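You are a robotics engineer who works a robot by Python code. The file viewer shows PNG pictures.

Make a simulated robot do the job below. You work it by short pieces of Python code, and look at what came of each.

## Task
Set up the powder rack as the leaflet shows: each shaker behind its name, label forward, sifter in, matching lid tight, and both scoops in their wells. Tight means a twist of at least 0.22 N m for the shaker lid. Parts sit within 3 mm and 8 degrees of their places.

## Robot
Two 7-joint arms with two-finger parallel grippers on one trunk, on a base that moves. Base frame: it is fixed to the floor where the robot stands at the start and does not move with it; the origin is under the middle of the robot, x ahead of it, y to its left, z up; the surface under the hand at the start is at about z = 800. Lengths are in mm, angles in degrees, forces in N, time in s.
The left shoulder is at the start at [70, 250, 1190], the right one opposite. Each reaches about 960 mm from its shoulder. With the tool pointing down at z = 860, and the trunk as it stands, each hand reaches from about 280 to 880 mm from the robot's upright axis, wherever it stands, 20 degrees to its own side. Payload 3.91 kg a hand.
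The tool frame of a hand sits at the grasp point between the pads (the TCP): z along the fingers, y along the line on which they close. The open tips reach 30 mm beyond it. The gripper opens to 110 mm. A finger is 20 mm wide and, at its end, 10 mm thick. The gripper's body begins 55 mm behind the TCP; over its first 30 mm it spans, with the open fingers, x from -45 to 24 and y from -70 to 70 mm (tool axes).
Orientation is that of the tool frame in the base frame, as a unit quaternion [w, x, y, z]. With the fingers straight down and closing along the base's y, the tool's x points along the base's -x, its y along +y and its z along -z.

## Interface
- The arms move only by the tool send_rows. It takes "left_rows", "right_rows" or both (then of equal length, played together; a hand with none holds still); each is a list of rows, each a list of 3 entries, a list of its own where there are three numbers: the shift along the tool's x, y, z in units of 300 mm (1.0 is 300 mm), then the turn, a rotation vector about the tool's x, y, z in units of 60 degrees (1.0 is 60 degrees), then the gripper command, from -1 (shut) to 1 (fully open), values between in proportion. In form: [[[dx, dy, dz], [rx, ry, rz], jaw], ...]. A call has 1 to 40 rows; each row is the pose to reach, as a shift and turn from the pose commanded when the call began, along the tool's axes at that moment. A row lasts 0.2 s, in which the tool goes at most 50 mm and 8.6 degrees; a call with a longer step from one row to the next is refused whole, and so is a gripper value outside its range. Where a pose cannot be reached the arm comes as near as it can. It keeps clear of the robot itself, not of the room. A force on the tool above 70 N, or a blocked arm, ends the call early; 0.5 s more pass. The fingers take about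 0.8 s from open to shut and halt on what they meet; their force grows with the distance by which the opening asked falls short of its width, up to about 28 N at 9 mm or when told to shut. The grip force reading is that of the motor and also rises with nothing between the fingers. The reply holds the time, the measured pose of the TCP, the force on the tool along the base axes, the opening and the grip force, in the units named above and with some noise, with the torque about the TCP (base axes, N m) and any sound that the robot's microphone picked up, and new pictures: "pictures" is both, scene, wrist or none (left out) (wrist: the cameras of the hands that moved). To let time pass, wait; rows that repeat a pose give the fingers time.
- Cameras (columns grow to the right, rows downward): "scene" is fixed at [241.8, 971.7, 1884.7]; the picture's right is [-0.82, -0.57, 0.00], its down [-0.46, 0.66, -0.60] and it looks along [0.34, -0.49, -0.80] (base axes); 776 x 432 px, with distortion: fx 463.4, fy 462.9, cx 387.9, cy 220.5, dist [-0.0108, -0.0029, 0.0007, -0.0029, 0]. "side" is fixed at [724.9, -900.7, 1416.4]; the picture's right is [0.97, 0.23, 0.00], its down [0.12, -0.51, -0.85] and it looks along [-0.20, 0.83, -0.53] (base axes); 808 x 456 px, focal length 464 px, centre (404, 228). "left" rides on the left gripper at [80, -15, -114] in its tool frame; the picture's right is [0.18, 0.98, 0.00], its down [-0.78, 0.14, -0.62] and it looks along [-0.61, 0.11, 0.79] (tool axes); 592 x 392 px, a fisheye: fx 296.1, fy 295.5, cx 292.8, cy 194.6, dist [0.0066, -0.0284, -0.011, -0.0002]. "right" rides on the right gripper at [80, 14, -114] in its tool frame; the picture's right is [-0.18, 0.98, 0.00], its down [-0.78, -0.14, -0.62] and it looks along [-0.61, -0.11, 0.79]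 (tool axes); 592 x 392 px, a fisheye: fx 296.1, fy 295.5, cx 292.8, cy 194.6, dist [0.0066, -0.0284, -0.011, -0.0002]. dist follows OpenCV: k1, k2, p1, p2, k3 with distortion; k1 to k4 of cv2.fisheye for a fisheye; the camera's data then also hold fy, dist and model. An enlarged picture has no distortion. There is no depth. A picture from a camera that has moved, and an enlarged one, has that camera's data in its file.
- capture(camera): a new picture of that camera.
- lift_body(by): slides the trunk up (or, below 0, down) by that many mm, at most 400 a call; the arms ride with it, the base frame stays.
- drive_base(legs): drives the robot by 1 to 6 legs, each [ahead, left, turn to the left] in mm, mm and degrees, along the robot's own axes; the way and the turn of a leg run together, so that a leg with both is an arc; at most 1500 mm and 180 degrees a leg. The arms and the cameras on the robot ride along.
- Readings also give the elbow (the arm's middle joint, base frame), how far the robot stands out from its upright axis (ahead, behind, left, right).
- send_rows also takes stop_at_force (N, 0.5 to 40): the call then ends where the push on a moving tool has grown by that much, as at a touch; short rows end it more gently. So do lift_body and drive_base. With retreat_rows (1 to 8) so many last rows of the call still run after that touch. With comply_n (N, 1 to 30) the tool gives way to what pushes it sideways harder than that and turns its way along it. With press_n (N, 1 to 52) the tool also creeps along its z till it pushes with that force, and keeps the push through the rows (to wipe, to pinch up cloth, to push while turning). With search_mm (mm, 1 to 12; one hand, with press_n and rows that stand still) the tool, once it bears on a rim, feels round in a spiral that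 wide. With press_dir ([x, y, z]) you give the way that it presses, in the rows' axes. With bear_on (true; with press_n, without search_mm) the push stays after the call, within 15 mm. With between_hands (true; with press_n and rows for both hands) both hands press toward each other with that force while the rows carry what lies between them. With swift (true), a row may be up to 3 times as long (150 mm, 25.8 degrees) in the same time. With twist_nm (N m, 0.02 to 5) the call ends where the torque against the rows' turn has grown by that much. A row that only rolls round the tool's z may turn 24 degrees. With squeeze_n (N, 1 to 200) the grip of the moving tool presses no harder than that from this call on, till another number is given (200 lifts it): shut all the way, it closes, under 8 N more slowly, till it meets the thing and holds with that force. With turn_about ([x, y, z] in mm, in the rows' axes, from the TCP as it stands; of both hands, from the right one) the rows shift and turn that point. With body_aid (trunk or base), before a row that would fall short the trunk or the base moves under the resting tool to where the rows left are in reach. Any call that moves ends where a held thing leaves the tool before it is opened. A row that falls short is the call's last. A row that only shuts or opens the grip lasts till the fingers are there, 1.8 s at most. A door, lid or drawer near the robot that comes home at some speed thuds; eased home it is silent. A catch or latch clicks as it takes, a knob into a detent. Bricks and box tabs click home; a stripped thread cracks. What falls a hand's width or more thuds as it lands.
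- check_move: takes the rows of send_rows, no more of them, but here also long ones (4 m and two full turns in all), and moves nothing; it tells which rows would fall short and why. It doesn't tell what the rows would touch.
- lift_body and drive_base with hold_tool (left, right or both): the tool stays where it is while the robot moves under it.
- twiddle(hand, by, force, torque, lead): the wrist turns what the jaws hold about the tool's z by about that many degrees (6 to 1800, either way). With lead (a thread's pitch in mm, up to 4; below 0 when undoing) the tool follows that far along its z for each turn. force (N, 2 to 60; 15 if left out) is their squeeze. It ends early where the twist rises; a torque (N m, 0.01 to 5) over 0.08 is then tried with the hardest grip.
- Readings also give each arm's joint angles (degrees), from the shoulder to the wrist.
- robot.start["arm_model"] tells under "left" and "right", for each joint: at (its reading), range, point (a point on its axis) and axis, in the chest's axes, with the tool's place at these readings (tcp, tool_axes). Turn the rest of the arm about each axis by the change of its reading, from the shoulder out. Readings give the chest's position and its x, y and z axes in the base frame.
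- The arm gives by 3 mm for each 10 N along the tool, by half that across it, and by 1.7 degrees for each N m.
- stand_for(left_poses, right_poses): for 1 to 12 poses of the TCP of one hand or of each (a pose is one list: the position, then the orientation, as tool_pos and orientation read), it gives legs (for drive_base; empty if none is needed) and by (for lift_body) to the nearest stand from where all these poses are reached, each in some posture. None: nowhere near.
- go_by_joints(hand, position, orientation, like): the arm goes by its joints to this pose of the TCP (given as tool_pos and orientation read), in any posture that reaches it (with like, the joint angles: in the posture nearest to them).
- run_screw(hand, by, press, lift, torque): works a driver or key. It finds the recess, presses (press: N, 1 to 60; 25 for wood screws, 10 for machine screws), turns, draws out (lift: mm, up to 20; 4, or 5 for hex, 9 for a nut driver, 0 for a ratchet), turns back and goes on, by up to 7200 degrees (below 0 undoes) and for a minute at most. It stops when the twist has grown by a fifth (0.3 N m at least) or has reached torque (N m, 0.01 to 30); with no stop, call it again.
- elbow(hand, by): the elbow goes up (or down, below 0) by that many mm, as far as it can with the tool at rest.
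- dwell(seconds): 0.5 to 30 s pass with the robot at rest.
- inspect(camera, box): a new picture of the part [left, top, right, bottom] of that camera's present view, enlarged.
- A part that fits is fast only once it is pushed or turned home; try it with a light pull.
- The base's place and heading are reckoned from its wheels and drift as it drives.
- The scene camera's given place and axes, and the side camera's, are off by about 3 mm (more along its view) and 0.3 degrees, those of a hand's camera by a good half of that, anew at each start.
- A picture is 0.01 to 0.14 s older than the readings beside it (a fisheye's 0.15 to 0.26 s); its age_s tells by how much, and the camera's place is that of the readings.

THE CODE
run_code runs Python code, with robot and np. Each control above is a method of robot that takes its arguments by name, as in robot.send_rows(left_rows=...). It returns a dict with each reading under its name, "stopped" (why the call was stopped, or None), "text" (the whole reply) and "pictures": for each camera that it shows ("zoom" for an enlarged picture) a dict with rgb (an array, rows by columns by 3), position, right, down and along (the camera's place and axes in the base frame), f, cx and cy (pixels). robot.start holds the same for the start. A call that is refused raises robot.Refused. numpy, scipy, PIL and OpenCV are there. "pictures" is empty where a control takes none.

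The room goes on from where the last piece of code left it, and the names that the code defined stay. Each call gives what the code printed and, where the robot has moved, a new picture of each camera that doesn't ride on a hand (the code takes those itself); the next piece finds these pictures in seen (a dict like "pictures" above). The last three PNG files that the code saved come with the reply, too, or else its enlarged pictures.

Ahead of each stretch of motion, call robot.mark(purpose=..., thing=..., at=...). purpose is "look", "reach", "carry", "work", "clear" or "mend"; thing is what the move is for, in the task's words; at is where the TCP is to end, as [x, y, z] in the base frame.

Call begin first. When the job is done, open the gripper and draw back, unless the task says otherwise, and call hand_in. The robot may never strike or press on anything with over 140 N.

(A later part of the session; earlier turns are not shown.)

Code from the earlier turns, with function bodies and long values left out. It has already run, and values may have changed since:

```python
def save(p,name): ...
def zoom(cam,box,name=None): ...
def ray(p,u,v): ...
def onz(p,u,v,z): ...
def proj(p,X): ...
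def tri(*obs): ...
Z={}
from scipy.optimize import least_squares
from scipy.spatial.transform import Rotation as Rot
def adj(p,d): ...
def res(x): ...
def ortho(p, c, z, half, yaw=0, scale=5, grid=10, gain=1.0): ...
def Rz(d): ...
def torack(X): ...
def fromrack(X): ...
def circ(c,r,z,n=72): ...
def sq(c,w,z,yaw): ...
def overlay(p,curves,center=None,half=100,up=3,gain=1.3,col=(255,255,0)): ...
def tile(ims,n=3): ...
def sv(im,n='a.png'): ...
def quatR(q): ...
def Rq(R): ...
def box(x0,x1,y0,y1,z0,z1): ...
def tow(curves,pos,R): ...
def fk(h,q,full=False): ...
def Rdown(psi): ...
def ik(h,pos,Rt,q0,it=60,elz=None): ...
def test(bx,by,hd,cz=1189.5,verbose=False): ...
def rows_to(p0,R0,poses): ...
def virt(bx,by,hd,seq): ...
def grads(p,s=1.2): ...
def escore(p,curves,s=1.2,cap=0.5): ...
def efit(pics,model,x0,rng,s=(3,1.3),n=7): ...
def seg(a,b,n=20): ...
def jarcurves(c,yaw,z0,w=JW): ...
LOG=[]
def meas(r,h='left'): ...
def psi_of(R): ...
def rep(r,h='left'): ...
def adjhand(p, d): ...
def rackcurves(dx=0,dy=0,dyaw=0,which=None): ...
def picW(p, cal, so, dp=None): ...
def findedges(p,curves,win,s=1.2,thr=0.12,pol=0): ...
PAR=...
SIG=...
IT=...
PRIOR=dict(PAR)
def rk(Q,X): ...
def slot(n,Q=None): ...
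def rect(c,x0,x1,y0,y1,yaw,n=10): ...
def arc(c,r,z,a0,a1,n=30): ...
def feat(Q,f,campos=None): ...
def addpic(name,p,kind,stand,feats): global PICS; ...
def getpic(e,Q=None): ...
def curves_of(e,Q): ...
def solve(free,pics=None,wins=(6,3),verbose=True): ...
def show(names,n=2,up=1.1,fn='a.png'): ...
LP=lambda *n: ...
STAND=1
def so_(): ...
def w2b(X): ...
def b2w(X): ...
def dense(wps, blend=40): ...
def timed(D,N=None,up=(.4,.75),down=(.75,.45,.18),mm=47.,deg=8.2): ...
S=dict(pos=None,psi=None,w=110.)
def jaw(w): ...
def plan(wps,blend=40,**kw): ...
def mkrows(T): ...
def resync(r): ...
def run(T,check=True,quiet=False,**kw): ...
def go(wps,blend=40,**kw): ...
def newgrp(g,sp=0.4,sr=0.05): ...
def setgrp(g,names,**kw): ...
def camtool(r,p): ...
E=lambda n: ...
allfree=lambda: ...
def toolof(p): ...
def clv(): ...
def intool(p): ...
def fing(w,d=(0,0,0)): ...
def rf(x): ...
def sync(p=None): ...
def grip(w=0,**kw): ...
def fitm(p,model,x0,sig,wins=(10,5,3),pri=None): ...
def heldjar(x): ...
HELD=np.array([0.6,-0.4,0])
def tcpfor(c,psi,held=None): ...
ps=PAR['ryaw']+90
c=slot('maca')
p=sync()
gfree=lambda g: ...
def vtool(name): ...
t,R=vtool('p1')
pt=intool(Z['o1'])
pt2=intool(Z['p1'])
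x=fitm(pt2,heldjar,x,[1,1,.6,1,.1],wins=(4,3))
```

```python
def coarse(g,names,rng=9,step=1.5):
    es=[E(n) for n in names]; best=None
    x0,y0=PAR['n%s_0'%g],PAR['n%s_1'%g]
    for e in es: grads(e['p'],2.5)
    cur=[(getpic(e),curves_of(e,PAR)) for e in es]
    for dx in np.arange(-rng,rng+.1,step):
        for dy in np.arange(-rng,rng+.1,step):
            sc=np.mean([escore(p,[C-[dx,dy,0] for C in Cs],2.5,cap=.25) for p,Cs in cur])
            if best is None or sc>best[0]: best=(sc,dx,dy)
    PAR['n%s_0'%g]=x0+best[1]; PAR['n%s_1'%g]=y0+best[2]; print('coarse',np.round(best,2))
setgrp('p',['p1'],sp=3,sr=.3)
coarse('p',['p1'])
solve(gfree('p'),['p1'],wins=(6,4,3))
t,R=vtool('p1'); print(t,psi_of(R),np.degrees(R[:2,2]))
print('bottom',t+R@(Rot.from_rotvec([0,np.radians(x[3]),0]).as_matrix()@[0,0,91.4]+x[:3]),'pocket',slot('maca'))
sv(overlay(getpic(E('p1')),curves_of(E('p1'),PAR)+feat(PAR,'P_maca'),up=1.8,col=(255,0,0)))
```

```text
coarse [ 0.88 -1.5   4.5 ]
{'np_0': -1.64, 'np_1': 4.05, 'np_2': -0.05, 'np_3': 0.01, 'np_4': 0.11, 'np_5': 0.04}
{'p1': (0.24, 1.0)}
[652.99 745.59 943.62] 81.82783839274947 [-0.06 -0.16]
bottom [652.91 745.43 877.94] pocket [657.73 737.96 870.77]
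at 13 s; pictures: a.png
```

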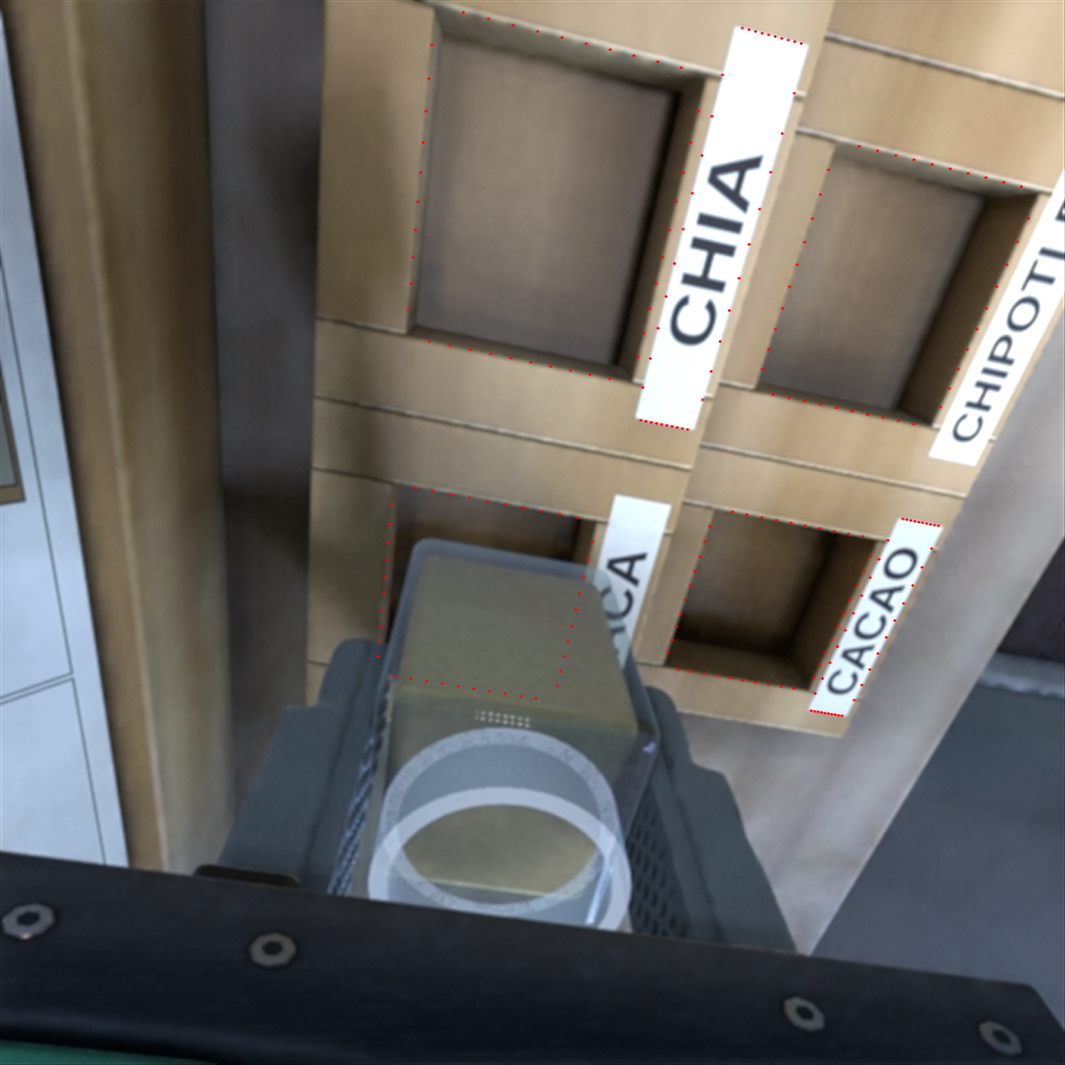

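```python
for i in range(6): SIG['np_%d'%i]=.7 if i<3 else .1
solve(allfree(),wins=(3,))
s=least_squares(rf,[0,0,0,0,1]); print(s.x)
t,R=vtool('p1'); print(t,psi_of(R),np.degrees(R[:2,2]))
pt=intool(Z['o1']); x=fitm(pt,heldjar,[-1.5,0,-26,0,45.3],[3,3,1,1,1])
print('bottom',t+R@(Rot.from_rotvec([0,np.radians(x[3]),0]).as_matrix()@[0,0,91.4]+x[:3]),'pocket',slot('maca'))
```

```text
{'rx': 499.55, 'ry': 504.46, 'ryaw': -8.06, 'zL': 836.98, 'zH': 870.82, 'pw': 47.27, 'px1': 125.35, 'pp': 75.74, 'wy': 32.07, 'wl': 19.48, 'ws': 15.03, 'lw': 60.01, 'l0': -39.29, 'l1': -26.17, 'zS': 811.69, 'rS': 19.86, 'zC': 819.08, 'rC': 23.55, 'zJ': 893.06, 'rJ': 19.95, 'rJi': 17.12, 'W1x': 564.89, 'W1y': 427.73, 'W2x': 709.88, 'W2y': 382.51, 'greenx': 621.81, 'greeny': 375.64, 'whitex': 620.57, 'whitey': 267.73, 'K1x': 534.52, 'K1y': 329.56, 'bluex': 455.43, 'bluey': 288.74, 'Jspirx': 526.02, 'Jspiry': 254.26, 'Jchiax': 498.01, 'Jchiay': 408.65, 'Jmacax': 717.02, 'Jmacay': 465.46, 'Jcocox': 819.81, 'Jcocoy': 438.56, 'cl0': -0.47, 'cs0': -2.34, 'cd0': -0.75, 'cl1': 1.47, 'cs1': 0.42, 'cd1': 2.51, 'cl2': 2.39, 'cs2': -1.59, 'cd2': 0.99, 'cl3': -0.01, 'cs3': 0.07, 'cd3': 0.16, 'cl4': -0.01, 'cs4': 0.06, 'cd4': 0.03, 'cl5': 0.16, 'cs5': -0.05, 'cd5': -0.08, 'so1_0': -0.41, 'so1_1': -1.59, 'so1_2': 0.05, 'nm_0': -0.28, 'nm_1': -4.01, 'nm_2': 1.23, 'nm_3': -0.0, 'nm_4': 0.01, 'nm_5': -0.17, 'nn_0': 0.34, 'nn_1': -0.03, 'nn_2': -0.48, 'nn_3': 0.03, 'nn_4': -0.02, 'nn_5': 0.03, 'nl_0': -0.24, 'nl_1': -0.08, 'nl_2': 0.16, 'nl_3': -0.04, 'nl_4': 0.01, 'nl_5': 0.01, 'np_0': -0.3, 'np_1': 0.51, 'np_2': -0.0, 'np_3': 0.02, 'np_4': 0.03, 'np_5': 0.01}
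{'m1': (0.24, 1.0), 'm2': (0.22, 1.0), 'm3': (0.24, 1.0), 'm4': (0.27, 0.97), 'l1': (0.25, 0.97), 'l2': (0.21, 1.0), 'l4': (0.23, 1.0), 'l5': (0.22, 1.0), 's3': (0.24, 0.99), 's4': (0.25, 0.98), 's5': (0.25, 1.0), 'd3': (0.26, 0.98), 'd1': (0.23, 0.99), 'n1': (0.21, 0.98), 'n2': (0.27, 0.85), 'p1': (0.25, 1.0)}
[ 0.75  0.25 -0.73  0.89  0.94]
[654.   743.47 943.68] 81.82959802920132 [ 0.02 -0.15]
fit [ -1.61   0.14 -25.56  -0.31  45.39] med 0.19 ok 0.76
bottom [654.18 745.4  877.83] pocket [659.15 737.67 870.82]
at 13 s; pictures: none, as the robot has not moved
```

```python
def vsync(name):
    t,R=vtool(name); ps=psi_of(R)-so_()[2]; ps+=360*np.round((S['psi']-ps)/360)
    S.update(pos=w2b(t),R=Rz(-so_()[2])@R,psi=ps); return t,R
vsync('p1')
HELD=np.array([x[0]+91.4*np.sin(np.radians(x[3])),x[1],0]); print(HELD)
ps=PAR['ryaw']+90; t=tcpfor(slot('maca'),ps); print(t)
cur=b2w(S['pos'])
T=[[cur[0]*.5+t[0]*.5,cur[1]*.5+t[1]*.5,943,ps,0],[*t,942,ps,0],[*t,939.5,ps,0]]+[[*t,z,ps,0] for z in (936,932,927,922,917,913.5,911,909)]
r=run(T,stop_at_force=10)
p=robot.capture(camera='left')['pictures']['left']; save(p,'a.png')
```

```text
[-2.1   0.14  0.  ]
[np.float64(659.00327657559), np.float64(735.5707178741833)]
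t 15.3 pos [660.7 736.1 914.6] psi 82.0 tilt [-0.08  0.09] w 45.6 gf 27.9 F [-2.0, 3.6, 6.1] T [0.13, 0.19, -0.01] q [65.0, 61.7, -62.2, 61.5, 77.2, -89.2, 78.8] stop None
{"left joints allow a turn about the tool's z of": [250.0, -90.0]}
world [660.   734.56 914.6 ] cmd [659.   735.57 909.  ]
at 15 s; pictures: scene, side, a.png
```

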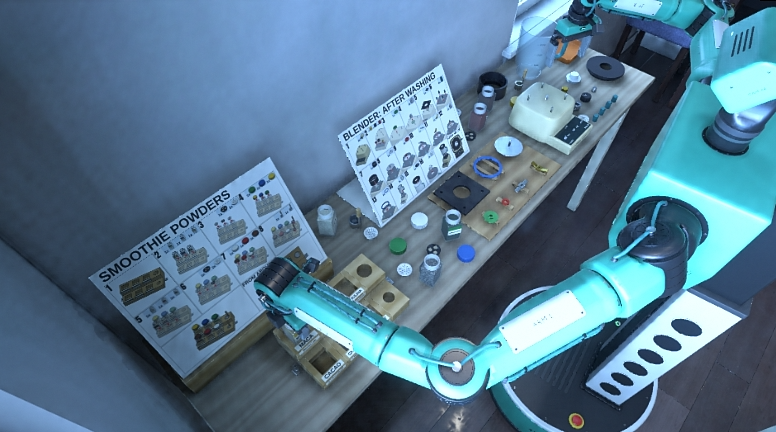

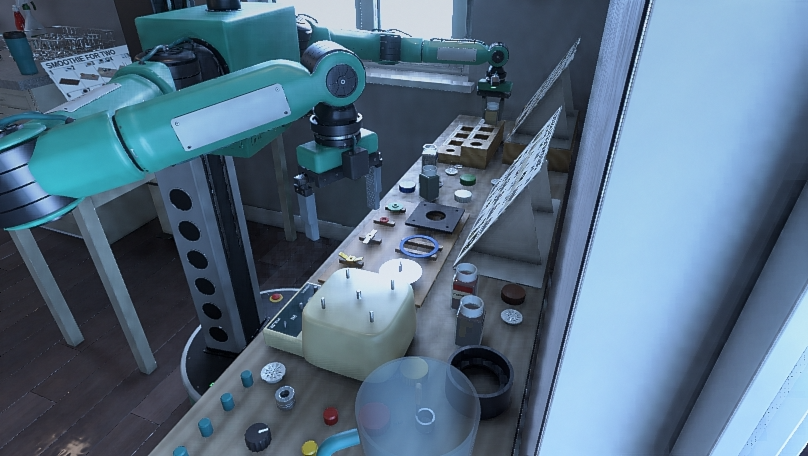

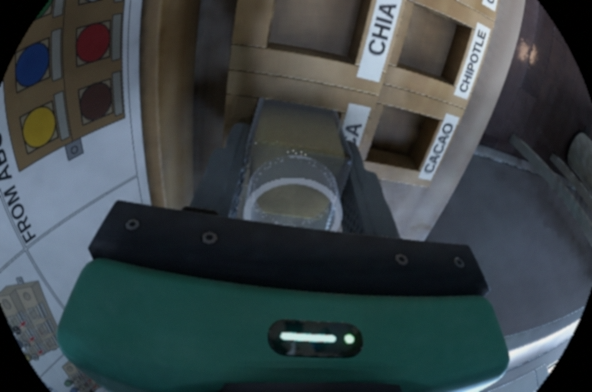

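```python
NG=[0]
def locate(feats,boxes=([150,0,450,230],),rng=4.5,wins=(6,3),disp=False,extra=()):
    NG[0]+=1; g='g%d'%NG[0]; names=[]
    for i,b in enumerate(boxes):
        nm='%s_%d'%(g,i); Z[nm]=zoom('left',list(b)); addpic(nm,Z[nm],'l',STAND,feats[i] if isinstance(feats[0],list) else feats); names.append(nm)
    setgrp(g,names,sp=1.5,sr=.12)
    if rng: coarse(g,names,rng)
    solve(gfree(g)+list(extra),names,wins=wins)
    t,R=vtool(names[0]); print(names,'tool',t,'psi %.2f'%psi_of(R),'tilt',np.degrees(R[:2,2]))
    if disp: show(names,n=len(names),up=1.3 if len(names)==1 else 1.1)
    return names[0]
nm=locate(LP('chia','cacao')+['P_chip'])
t,R=vtool(nm)
x=fitm(intool(Z[nm]),lambda x:heldjar(x)[:3],x,[1,1,.5,.01,.01],wins=(4,3)); print('rim',t+R@x[:3])
q=getpic(E('p1')); c=slot('chia')
def floor(x):
    h=PAR['pw']/2; r_=rect(c-[0,0,x[0]],-h,h,-h,h,PAR['ryaw'],16); return r_[1:]
d=fitm(q,floor,[23],[5],wins=(5,3))
sv(tile([overlay(q,floor(d),up=1.2,col=(255,0,0)),overlay(getpic(E(nm)),curves_of(E(nm),PAR),up=1.2,col=(255,0,0))],2))
```

```text
coarse [0.8 1.5 0. ]
{'ng1_0': 1.21, 'ng1_1': -0.48, 'ng1_2': 0.48, 'ng1_3': -0.0, 'ng1_4': 0.0, 'ng1_5': 0.01}
{'g1_0': (0.25, 0.96)}
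['g1_0'] tool [659.39 735.23 913.04] psi 81.88 tilt [-0.11 -0.03]
fit [ -1.55   0.04 -25.63  -0.31  45.39] med 0.24 ok 0.80
rim [659.61 736.79 938.67]
fit [25.13] med 1.20 ok 0.96
at 15 s; pictures: a.png
```

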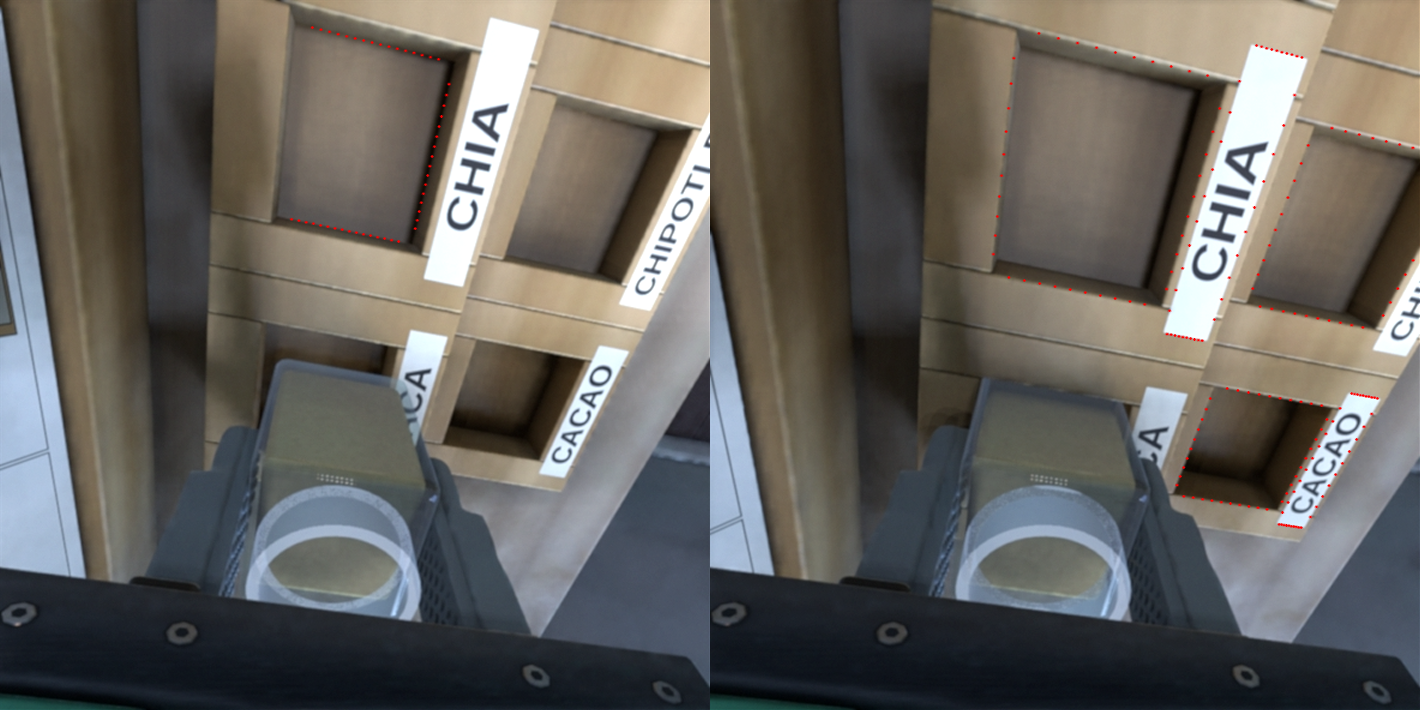

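```python
def here(): return b2w(S['pos'])
def release(w,dz=0,n=2):
    c=here(); ps=S['psi']+so_()[2]
    return [[c[0],c[1],c[2]+dz,ps,w]]*n
def chain(T0,wps,blend=40,**kw):
    a=np.r_[np.array(T0[-1],float),1]; W=[a]
    for w in wps:
        w=list(w)
        if len(w)<6: w.append(1)
        W.append(w)
    return np.vstack([T0,timed(dense(W,blend),**kw)])
c=here(); m=[PAR['Jchiax'],PAR['Jchiay']]
robot.mark(purpose='clear',thing='maca shaker',at=list(w2b([c[0],c[1],990])))
T=chain(release(62,3.5,3),[[c[0],c[1],1000,82,62],[*m,985,91,70],[*m,867,91,64,.8]],blend=[22,40])
print(len(T)); 
k=int(np.argmax(T[:,2]>975))+1
robot.mark(purpose='reach',thing='chia shaker',at=list(w2b([*m,867])))
r=run(T)
p=robot.capture(camera='left')['pictures']['left']; save(p,'a.png')
```

```text
18
t 20.6 pos [501.5 407.5 869.2] psi 91.1 tilt [-0.08 -0.24] w 64.6 gf 0.1 F [0.6, 0.5, -0.3] T [-0.01, 0.01, 0.03] q [54.8, 62.3, -69.4, 119.6, 71.0, -87.9, 145.6] stop None
{"left joints allow a turn about the tool's z of": [320.0, -30.0]}
world [501.09 405.82 869.2 ] cmd [498.01 408.65 867.  ]
at 21 s; pictures: scene, side, a.png
```

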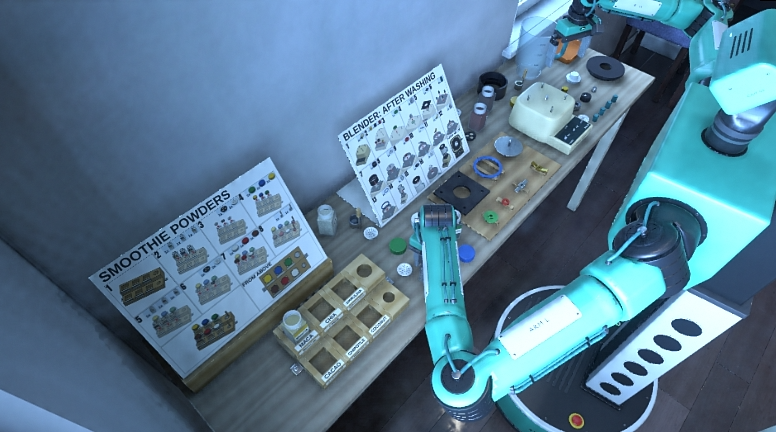

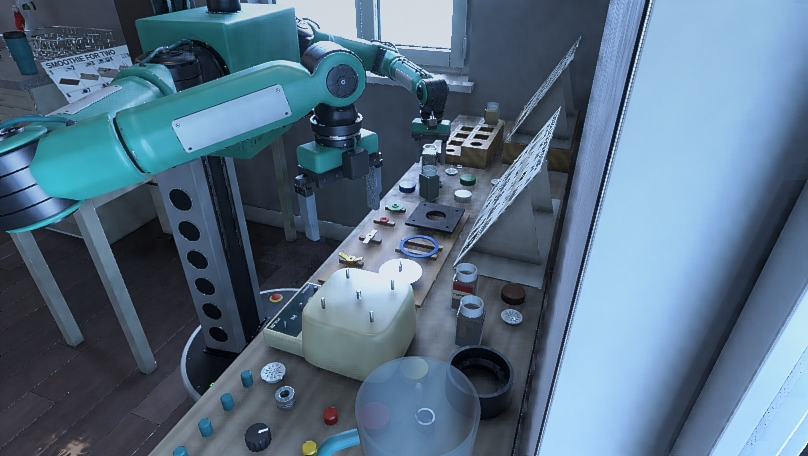

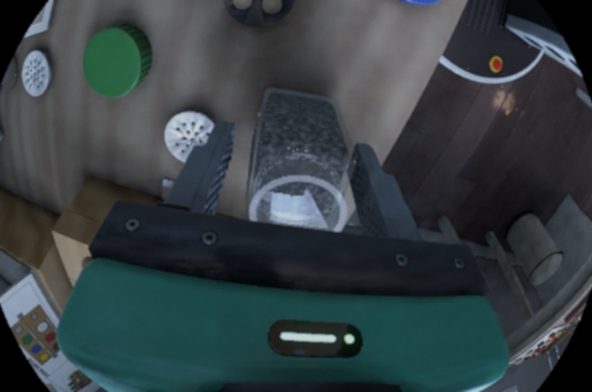

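```python
SY=[]
def psync(t,R=None):
    # take the seen position as the present commanded one; keep the commanded orientation unless it is clearly off
    d=t-here(); SY.append((here().copy(),d)); S['pos']=w2b(t); print('psync',d)
    if R is not None:
        Rb=Rz(-so_()[2])@R; a=np.degrees(Rot.from_matrix(Rb@S['R'].T).as_rotvec()); print('rot err',a)
def heldjar2(x):
    R=Rot.from_rotvec([0,np.radians(x[3]),0]).as_matrix()@Rz(x[4]); w=45.35/2
    Cs=[arc([0,0],17.11,0,-70,70,30),arc([0,0],19.95,0,-115,-70,12),arc([0,0],19.95,0,70,115,12),seg([w-.4,-16,91.4],[w-.4,16,91.4],16),
        seg([w-.9,-w+.9,35],[w-.9,-w+.9,85],12),seg([w-.9,w-.9,35],[w-.9,w-.9,85],12)]
    return [C@R.T+x[:3] for C in Cs]
def gsearch(p,model,x0,rng=6,step=1.,s=2.5):
    best=max(((escore(p,model(np.r_[x0[0]+dx,x0[1]+dy,x0[2:]]),s,cap=.25),dx,dy) for dx in np.arange(-rng,rng+.1,step) for dy in np.arange(-rng,rng+.1,step)))
    return np.r_[x0[0]+best[1],x0[1]+best[2],x0[2:]]
nm=locate(['green','W2','K1'],boxes=([10,0,300,130],),disp=False)
t,R=vtool(nm); psync(t,R)
pj=intool(zoom('left',[215,75,385,245]))
x0=np.r_[R.T@(np.array([PAR['Jchiax'],PAR['Jchiay'],PAR['zJ']])-t),0,0]; print(x0)
x=fitm(pj,heldjar2,x0,[2,2,.5,.2,4],wins=(8,5,3))
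sv(tile([overlay(pj,heldjar2(x),up=1.2,col=(255,0,0)),overlay(getpic(E(nm)),curves_of(E(nm),PAR),up=1.2,col=(255,0,0))],2))
```

```text
coarse [0.75 1.5  0.  ]
{'ng2_0': 0.38, 'ng2_1': 0.32, 'ng2_2': 1.8, 'ng2_3': 0.02, 'ng2_4': -0.04, 'ng2_5': 0.0}
{'g2_0': (0.31, 0.95)}
['g2_0'] tool [499.99 407.33 869.07] psi 91.10 tilt [-0.05 -0.17]
psync [ 1.97 -1.32  2.07]
rot err [-0.17  0.05  0.1 ]
[ -1.29   1.97 -23.99   0.     0.  ]
fit [ -1.2    2.26 -23.97  -0.33  -0.08] med 0.34 ok 0.83
at 21 s; pictures: a.png
```

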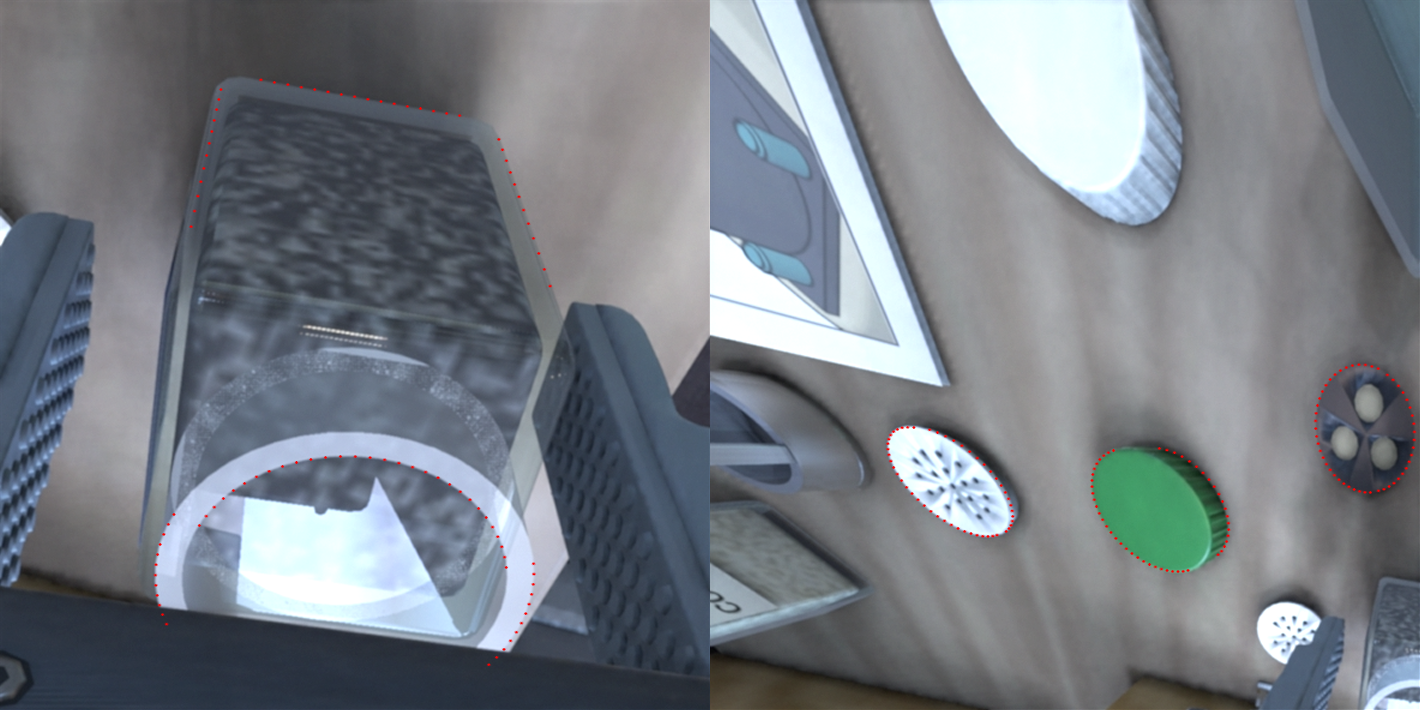

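```python
def closeon(dtool,dpsi=0,w_mid=None,w=0,**kw):
    c=here()+Rdown(S['psi']+so_()[2])@np.array(dtool,float); ps=S['psi']+so_()[2]+dpsi
    wm=S['w'] if w_mid is None else w_mid
    return run([[*c,ps,wm],[*c,ps,w]],check=False,**kw)
closeon([x[0],x[1],2.0],0,58)
pj=intool(zoom('left',[215,75,385,245])); xh=fitm(pj,heldjar2,[0,0,-26,-.3,0],[2,2,1,.5,2],wins=(8,5,3))
assert 44<LOG[-1]['left_width']<47
HELD=np.array([xh[0]+91.4*np.sin(np.radians(xh[3])),xh[1],0])
ps=PAR['ryaw']-90; t=np.array(tcpfor(slot('chia'),ps))+[1.3,-1.3]; c=here()
robot.mark(purpose='carry',thing='chia shaker',at=list(w2b([*t,913])))
go([[c[0],c[1],975,65,0],[*t,975,ps+5,0],[*t,947,ps,0,.5]],blend=[40,20])
nm=locate(LP('cacao')+['L_maca','P_chip','L_chip'],disp=True)
```

```text
t 21.6 pos [499.4 409.2 866.9] psi 91.1 tilt [-0.24 -0.25] w 45.7 gf 27.6 F [0.4, -0.2, 0.2] T [0.02, 0.02, -0.03] q [55.2, 62.7, -70.5, 119.6, 70.9, -87.1, 145.6] stop None
{"left joints allow a turn about the tool's z of": [320.0, -30.0]}
world [498.99 407.52 866.9 ] cmd [497.71 408.49 867.07]
fit [  0.22  -0.11 -26.29  -0.38  -0.97] med 0.42 ok 0.91
Traceback (most recent call last):
  File "code42", line 12, in <module>
    go([[c[0],c[1],975,65,0],[*t,975,ps+5,0],[*t,947,ps,0,.5]],blend=[40,20])
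    ~~^^^^^^^^^^^^^^^^^^^^^^^^^^^^^^^^^^^^^^^^^^^^^^^^^^^^^^^^^^^^^^^^^^^^^^^
  File "code27", line 64, in go
    def go(wps,blend=40,**kw): return run(plan(wps,blend),**kw)
                                      ~~~^^^^^^^^^^^^^^^^^^^^^^
  File "code27", line 57, in run
    if 'would fall short' in c['text']: raise RuntimeError(c['text'])
                                        ^^^^^^^^^^^^^^^^^^^^^^^^^^^^^
RuntimeError: left hand would fall short: row 24, 25, 26 (row 24: joint 6, 7 at its end (1 is at the shoulder); short by 2.0 mm and 92.0 degrees; another posture of the arm reaches the last pose; with body_aid the robot looks for a place from which the rows are in reach)
at 22 s; pictures: scene, side, 095_zoom.png
```

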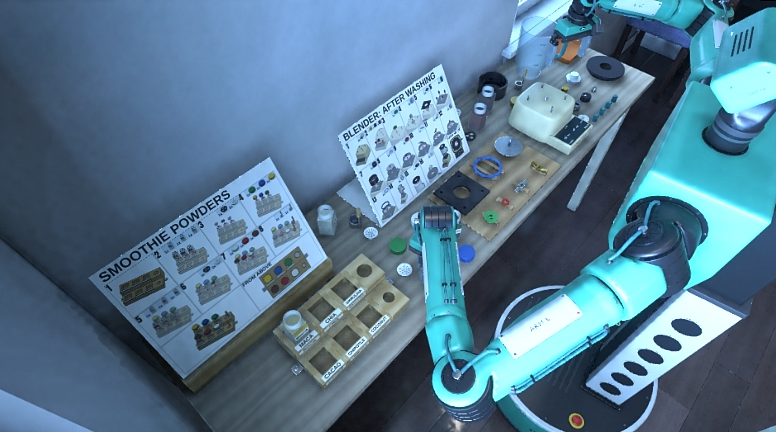

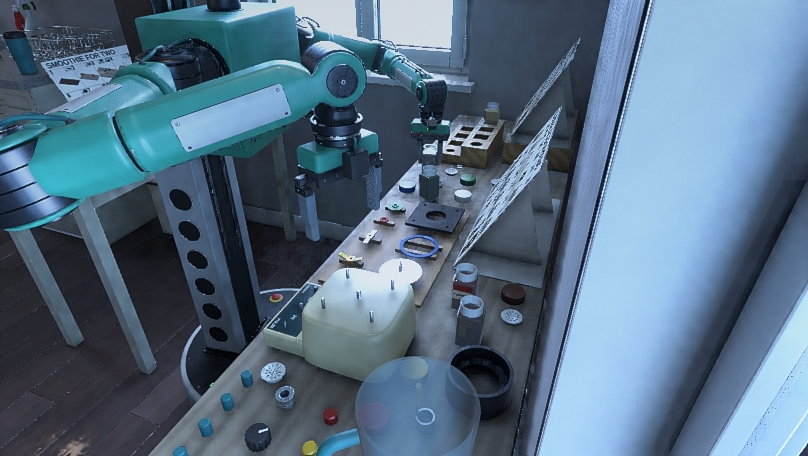

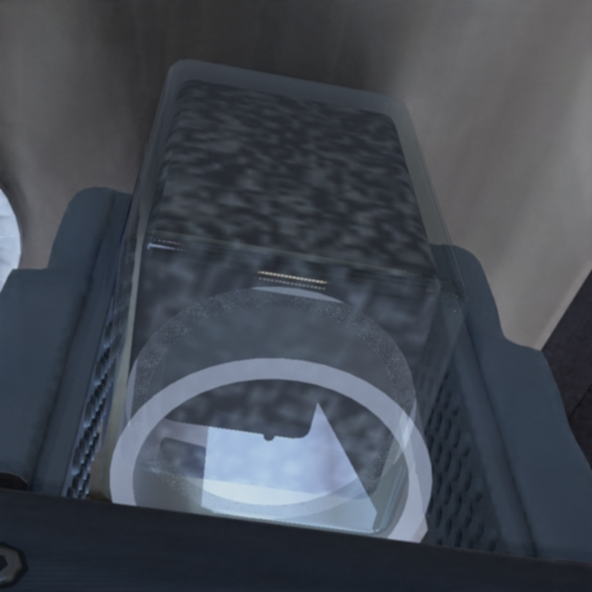

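```python
def rows_to(p0,R0,poses):
    out=[]; prev=np.zeros(3)
    for p,R,j in poses:
        v=Rot.from_matrix(R0.T@R).as_rotvec(); a=np.linalg.norm(v)
        if a>1e-6: v=min((v/a*(a+2*np.pi*k) for k in(-1,0,1)),key=lambda u:np.linalg.norm(u-prev))
        prev=v
        out.append([list(map(float,R0.T@(np.array(p)-p0)/300)),list(map(float,np.degrees(v)/60)),float(j)])
    return out
go([[c[0],c[1],975,65,0],[*t,975,ps+5,0],[*t,947,ps,0,.5]],blend=[40,20])
nm=locate(LP('cacao')+['L_maca','P_chip','L_chip'],disp=True)
```

```text
t 27.9 pos [649.5 662.7 946.1] psi -97.9 tilt [ 0.15 -0.17] w 45.7 gf 27.9 F [0.4, -0.3, -1.4] T [-0.01, -0.02, 0.0] q [70.0, 64.8, -68.8, 76.3, 81.3, -90.6, -88.1] stop None
{"left joints allow a turn about the tool's z of": [80.0, -260.0]}
world [648.87 661.15 946.1 ] cmd [650.   661.75 947.  ]
coarse [0.72 1.5  1.5 ]
{'ng3_0': 1.48, 'ng3_1': 1.31, 'ng3_2': -1.6, 'ng3_3': 0.02, 'ng3_4': -0.05, 'ng3_5': -0.01}
{'g3_0': (0.32, 0.8)}
['g3_0'] tool [648.83 661.07 945.61] psi -97.97 tilt [ 0.13 -0.14]
at 28 s; pictures: scene, side, a.png
```

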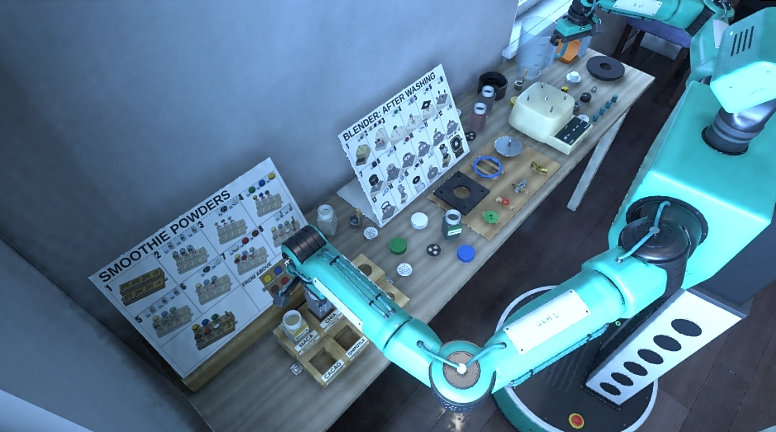

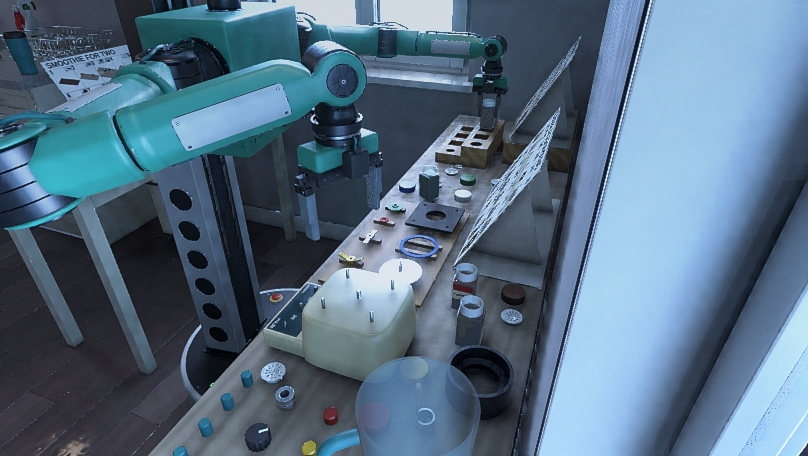

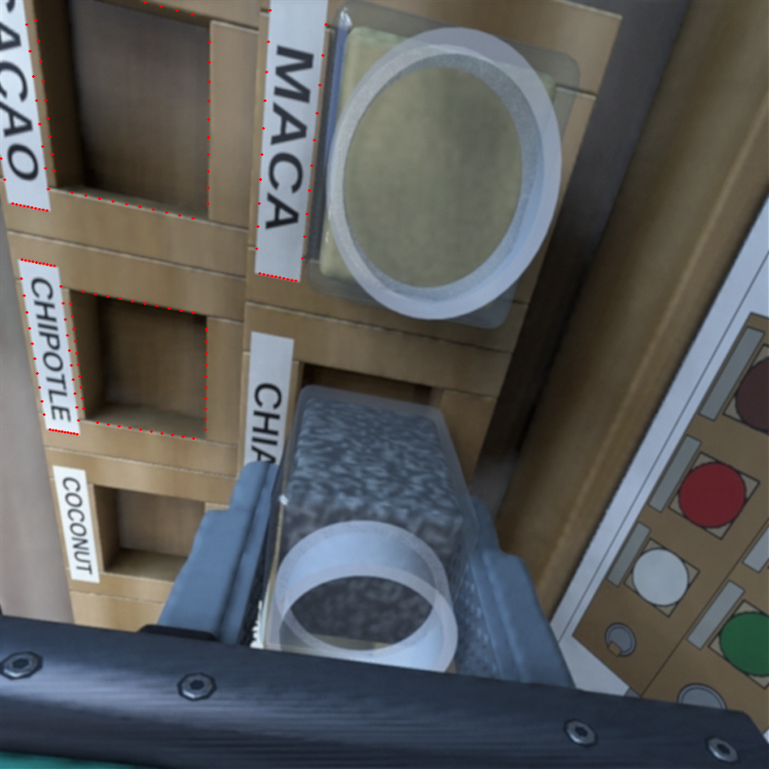

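```python
def additem(k,t,x,y,z=None,sz=1.):
    IT[k]=t
    for a,v in(('x',x),('y',y))+((('z',z),) if z is not None else ()):
        PAR[k+a]=PRIOR[k+a]=float(v); SIG[k+a]=2 if a!='z' else sz
additem('Rmaca','J',659.6,736.9,938.7)
E(nm)['feats']=E(nm)['feats']+['Rmaca','L_coco']
solve(['Rmacax','Rmacay','Rmacaz'],[nm],wins=(8,4))
for g in('n','l','p','g1','g2','g3'):
    for i in range(6): SIG['n%s_%d'%(g,i)]=.9 if i<3 else .1
solve(allfree(),wins=(3,))
print(least_squares(rf,[0,0,0,0,1]).x)
t,R=vtool(nm); print(t)
pj=intool(zoom('left',[215,75,385,245])); xh=fitm(pj,heldjar2,np.r_[xh[:3],-.3,0],[2,2,1,.5,1],wins=(6,4,3))
bot=lambda x:x[:3]+Rot.from_rotvec([0,np.radians(x[3]),0]).as_matrix()@[0,0,91.4]
print('bottom',t+R@bot(xh),'pocket',slot('chia'))
sv(overlay(pj,heldjar2(xh),up=1.2,col=(255,0,0)))
```

```text
{'Rmacax': 659.76, 'Rmacay': 736.65, 'Rmacaz': 939.28}
{'g3_0': (0.25, 0.86)}
{'rx': 499.08, 'ry': 504.51, 'ryaw': -8.04, 'zL': 836.72, 'zH': 870.58, 'pw': 47.31, 'px1': 125.37, 'pp': 75.76, 'wy': 32.06, 'wl': 19.48, 'ws': 15.03, 'lw': 60.03, 'l0': -39.33, 'l1': -26.2, 'zS': 811.18, 'rS': 19.86, 'zC': 818.68, 'rC': 23.54, 'zJ': 892.72, 'rJ': 19.96, 'rJi': 17.13, 'W1x': 564.49, 'W1y': 427.75, 'W2x': 709.58, 'W2y': 382.56, 'greenx': 621.44, 'greeny': 375.66, 'whitex': 620.25, 'whitey': 267.71, 'K1x': 534.15, 'K1y': 329.52, 'bluex': 455.03, 'bluey': 288.69, 'Jspirx': 525.66, 'Jspiry': 254.16, 'Jchiax': 497.59, 'Jchiay': 408.62, 'Jmacax': 716.66, 'Jmacay': 465.58, 'Jcocox': 819.47, 'Jcocoy': 438.7, 'cl0': -0.44, 'cs0': -2.87, 'cd0': -0.57, 'cl1': 0.97, 'cs1': 0.19, 'cd1': 1.98, 'cl2': 2.15, 'cs2': -1.42, 'cd2': 0.54, 'cl3': -0.01, 'cs3': 0.09, 'cd3': 0.17, 'cl4': 0.03, 'cs4': 0.08, 'cd4': 0.03, 'cl5': 0.13, 'cs5': -0.02, 'cd5': -0.05, 'so1_0': -0.23, 'so1_1': -1.17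, 'so1_2': 0.01, 'nm_0': -0.42, 'nm_1': -4.45, 'nm_2': 1.15, 'nm_3': -0.0, 'nm_4': 0.0, 'nm_5': -0.15, 'nn_0': 0.23, 'nn_1': -0.57, 'nn_2': -0.74, 'nn_3': 0.0, 'nn_4': -0.02, 'nn_5': 0.03, 'nl_0': -0.16, 'nl_1': -0.1, 'nl_2': 0.12, 'nl_3': -0.04, 'nl_4': 0.01, 'nl_5': -0.02, 'np_0': -1.03, 'np_1': 0.81, 'np_2': -0.05, 'np_3': 0.01, 'np_4': 0.05, 'np_5': 0.01, 'ng1_0': 0.39, 'ng1_1': -0.21, 'ng1_2': 0.36, 'ng1_3': 0.0, 'ng1_4': 0.01, 'ng1_5': 0.01, 'ng2_0': -0.06, 'ng2_1': 0.36, 'ng2_2': 1.28, 'ng2_3': 0.03, 'ng2_4': -0.04, 'ng2_5': 0.01, 'ng3_0': 0.56, 'ng3_1': 0.5, 'ng3_2': -1.53, 'ng3_3': 0.03, 'ng3_4': -0.05, 'ng3_5': 0.0, 'Rmacax': 659.27, 'Rmacay': 736.81, 'Rmacaz': 939.22}
{'m1': (0.24, 1.0), 'm2': (0.24, 1.0), 'm3': (0.24, 1.0), 'm4': (0.29, 0.97), 'l1': (0.24, 0.96), 'l2': (0.24, 1.0), 'l4': (0.23, 1.0), 'l5': (0.24, 1.0), 's3': (0.23, 0.99), 's4': (0.23, 0.98), 's5': (0.26, 1.0), 'd3': (0.29, 0.98), 'd1': (0.22, 0.99), 'n1': (0.16, 0.96), 'n2': (0.26, 0.85), 'p1': (0.25, 1.0), 'g1_0': (0.25, 0.96), 'g2_0': (0.36, 0.95), 'g3_0': (0.26, 0.86)}
[ 1.3   0.27 -0.6   0.89  0.94]
[648.27 660.68 945.67]
fit [  1.11  -0.28 -26.83  -0.54  -0.37] med 0.74 ok 0.89
bottom [648.18 660.81 881.1 ] pocket [648.05 662.8  870.58]
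at 28 s; pictures: a.png
```

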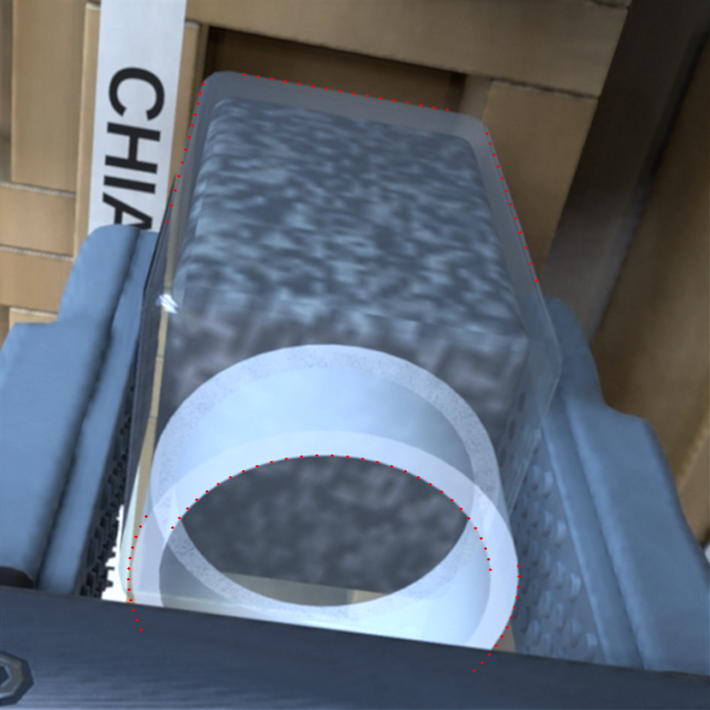

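```python
psync(t,R)
def insert(tgt,ps,zs,**kw):
    cur=here(); w=S['w']
    T=[[*tgt,z,ps,w] for z in zs]
    return run(T,**kw)
HELD=np.array([0.7,-0.2,0]); ps=PAR['ryaw']-90; tg_=tcpfor(slot('chia'),ps)
r=insert(tg_,ps,[943,939.5,935,930,925,920,915.5,912.5,910.5],stop_at_force=10)
nm=locate(['L_maca','P_chip','L_chip','L_coco','P_cacao'],disp=True,rng=3)
t,R=vtool(nm); print('rim',t+R@xh[:3])
```

```text
psync [-2.08 -1.46 -1.33]
rot err [-0.13 -0.14  0.1 ]
t 30.0 pos [650.2 664.9 912.1] psi -97.9 tilt [ 0.08 -0.09] w 45.7 gf 27.9 F [0.8, 0.2, 2.9] T [0.13, 0.11, 0.03] q [67.1, 64.0, -69.2, 74.8, 80.6, -87.2, -88.9] stop None
{"left joints allow a turn about the tool's z of": [80.0, -260.0]}
world [649.91 663.74 912.1 ] cmd [648.15 662.08 910.5 ]
coarse [ 0.66 -1.5  -3.  ]
{'ng4_0': -0.79, 'ng4_1': -1.46, 'ng4_2': 1.46, 'ng4_3': -0.06, 'ng4_4': 0.06, 'ng4_5': 0.01}
{'g4_0': (0.35, 0.72)}
['g4_0'] tool [648.49 661.87 913.2 ] psi -97.99 tilt [ 0.11 -0.1 ]
rim [648.31 663.06 940.03]
at 30 s; pictures: scene, side, a.png
```

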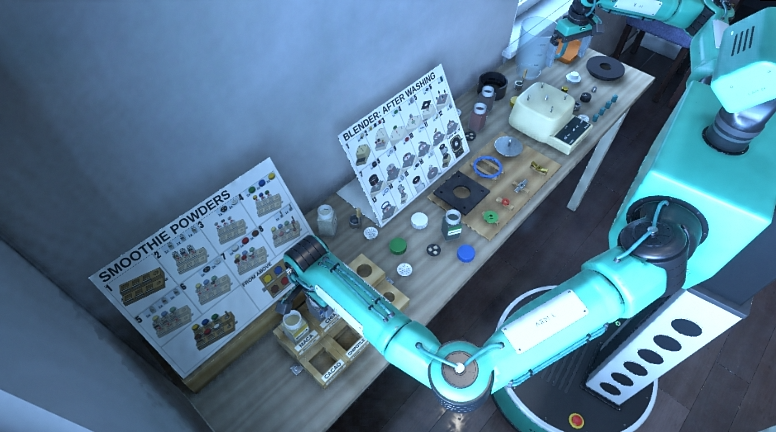

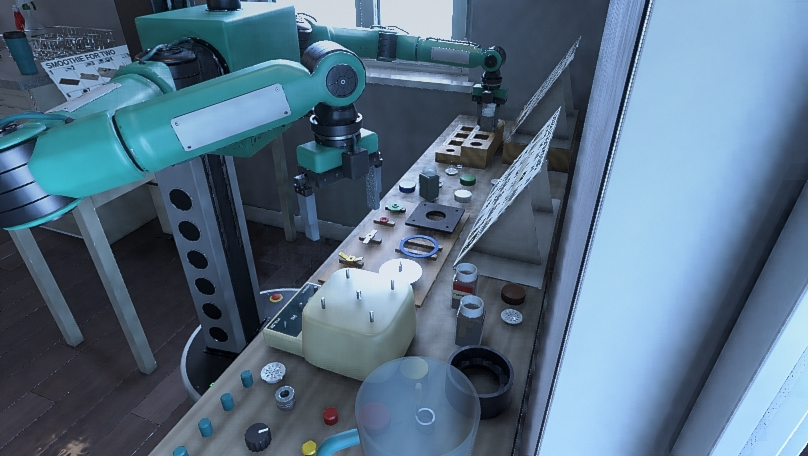

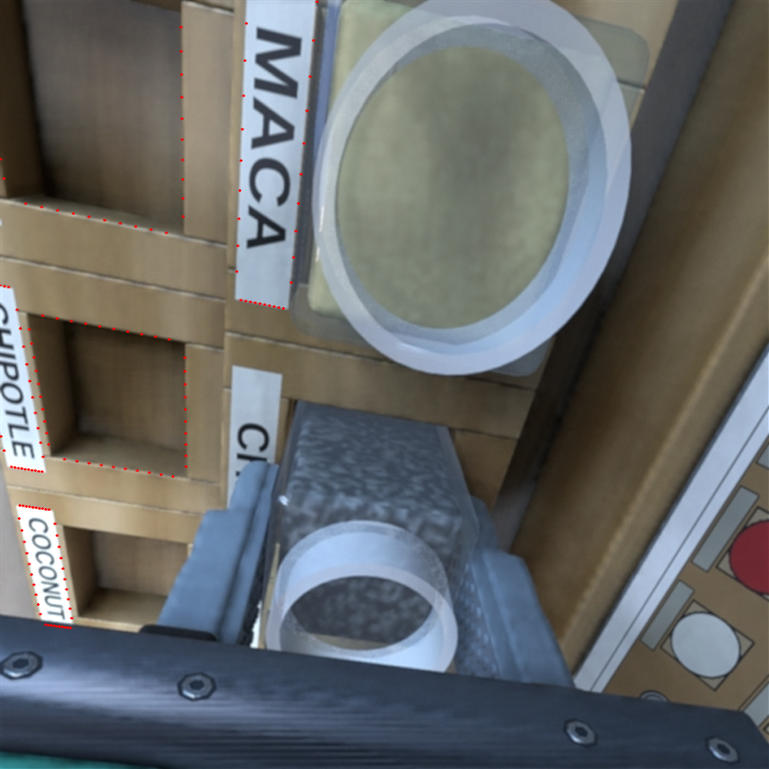

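```python
additem('Rchia','J',648.3,663.0,939.2)
c=here(); ps=PAR['ryaw']-90; m=np.array([PAR['Jspirx'],PAR['Jspiry']])+[-2.3,1.5]
robot.mark(purpose='clear',thing='chia shaker',at=list(w2b([c[0],c[1],985])))
T=chain(release(62,2,3),[[c[0],c[1],1000,ps,62],[*m,975,-124.5,70],[*m,865,-124.5,64,.8]],blend=[22,40])
robot.mark(purpose='reach',thing='spirulina shaker',at=list(w2b([*m,867])))
r=run(T)
p=robot.capture(camera='left')['pictures']['left']; save(p,'a.png')
t,R=toolof(p); t=b2w(t)
pj=intool(zoom('left',[215,75,385,245]))
x0=np.r_[R.T@(np.array([PAR['Jspirx'],PAR['Jspiry'],PAR['zJ']])-t),0,0]; print(x0)
x0=gsearch(pj,heldjar2,x0,3,.75)
x=fitm(pj,heldjar2,x0,[2,2,1,.2,4],wins=(6,4,3))
sv(overlay(pj,heldjar2(x),up=1.2,col=(255,0,0)),'b.png')
```

```text
t 35.0 pos [526.3 256.6 866.7] psi -124.3 tilt [-0.26 -0.01] w 63.8 gf 0.1 F [-0.2, 0.9, 0.2] T [0.01, 0.01, -0.01] q [63.8, 41.1, -79.2, 114.1, 69.4, -91.5, -53.6] stop None
{"left joints allow a turn about the tool's z of": [120.0, -240.0]}
world [526.1  255.42 866.7 ] cmd [523.36 255.66 865.  ]
[  0.15   0.97 -27.19   0.     0.  ]
fit [  0.48   1.25 -26.35   0.04   1.67] med 0.29 ok 0.85
at 35 s; pictures: scene, side, a.png, b.png
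```

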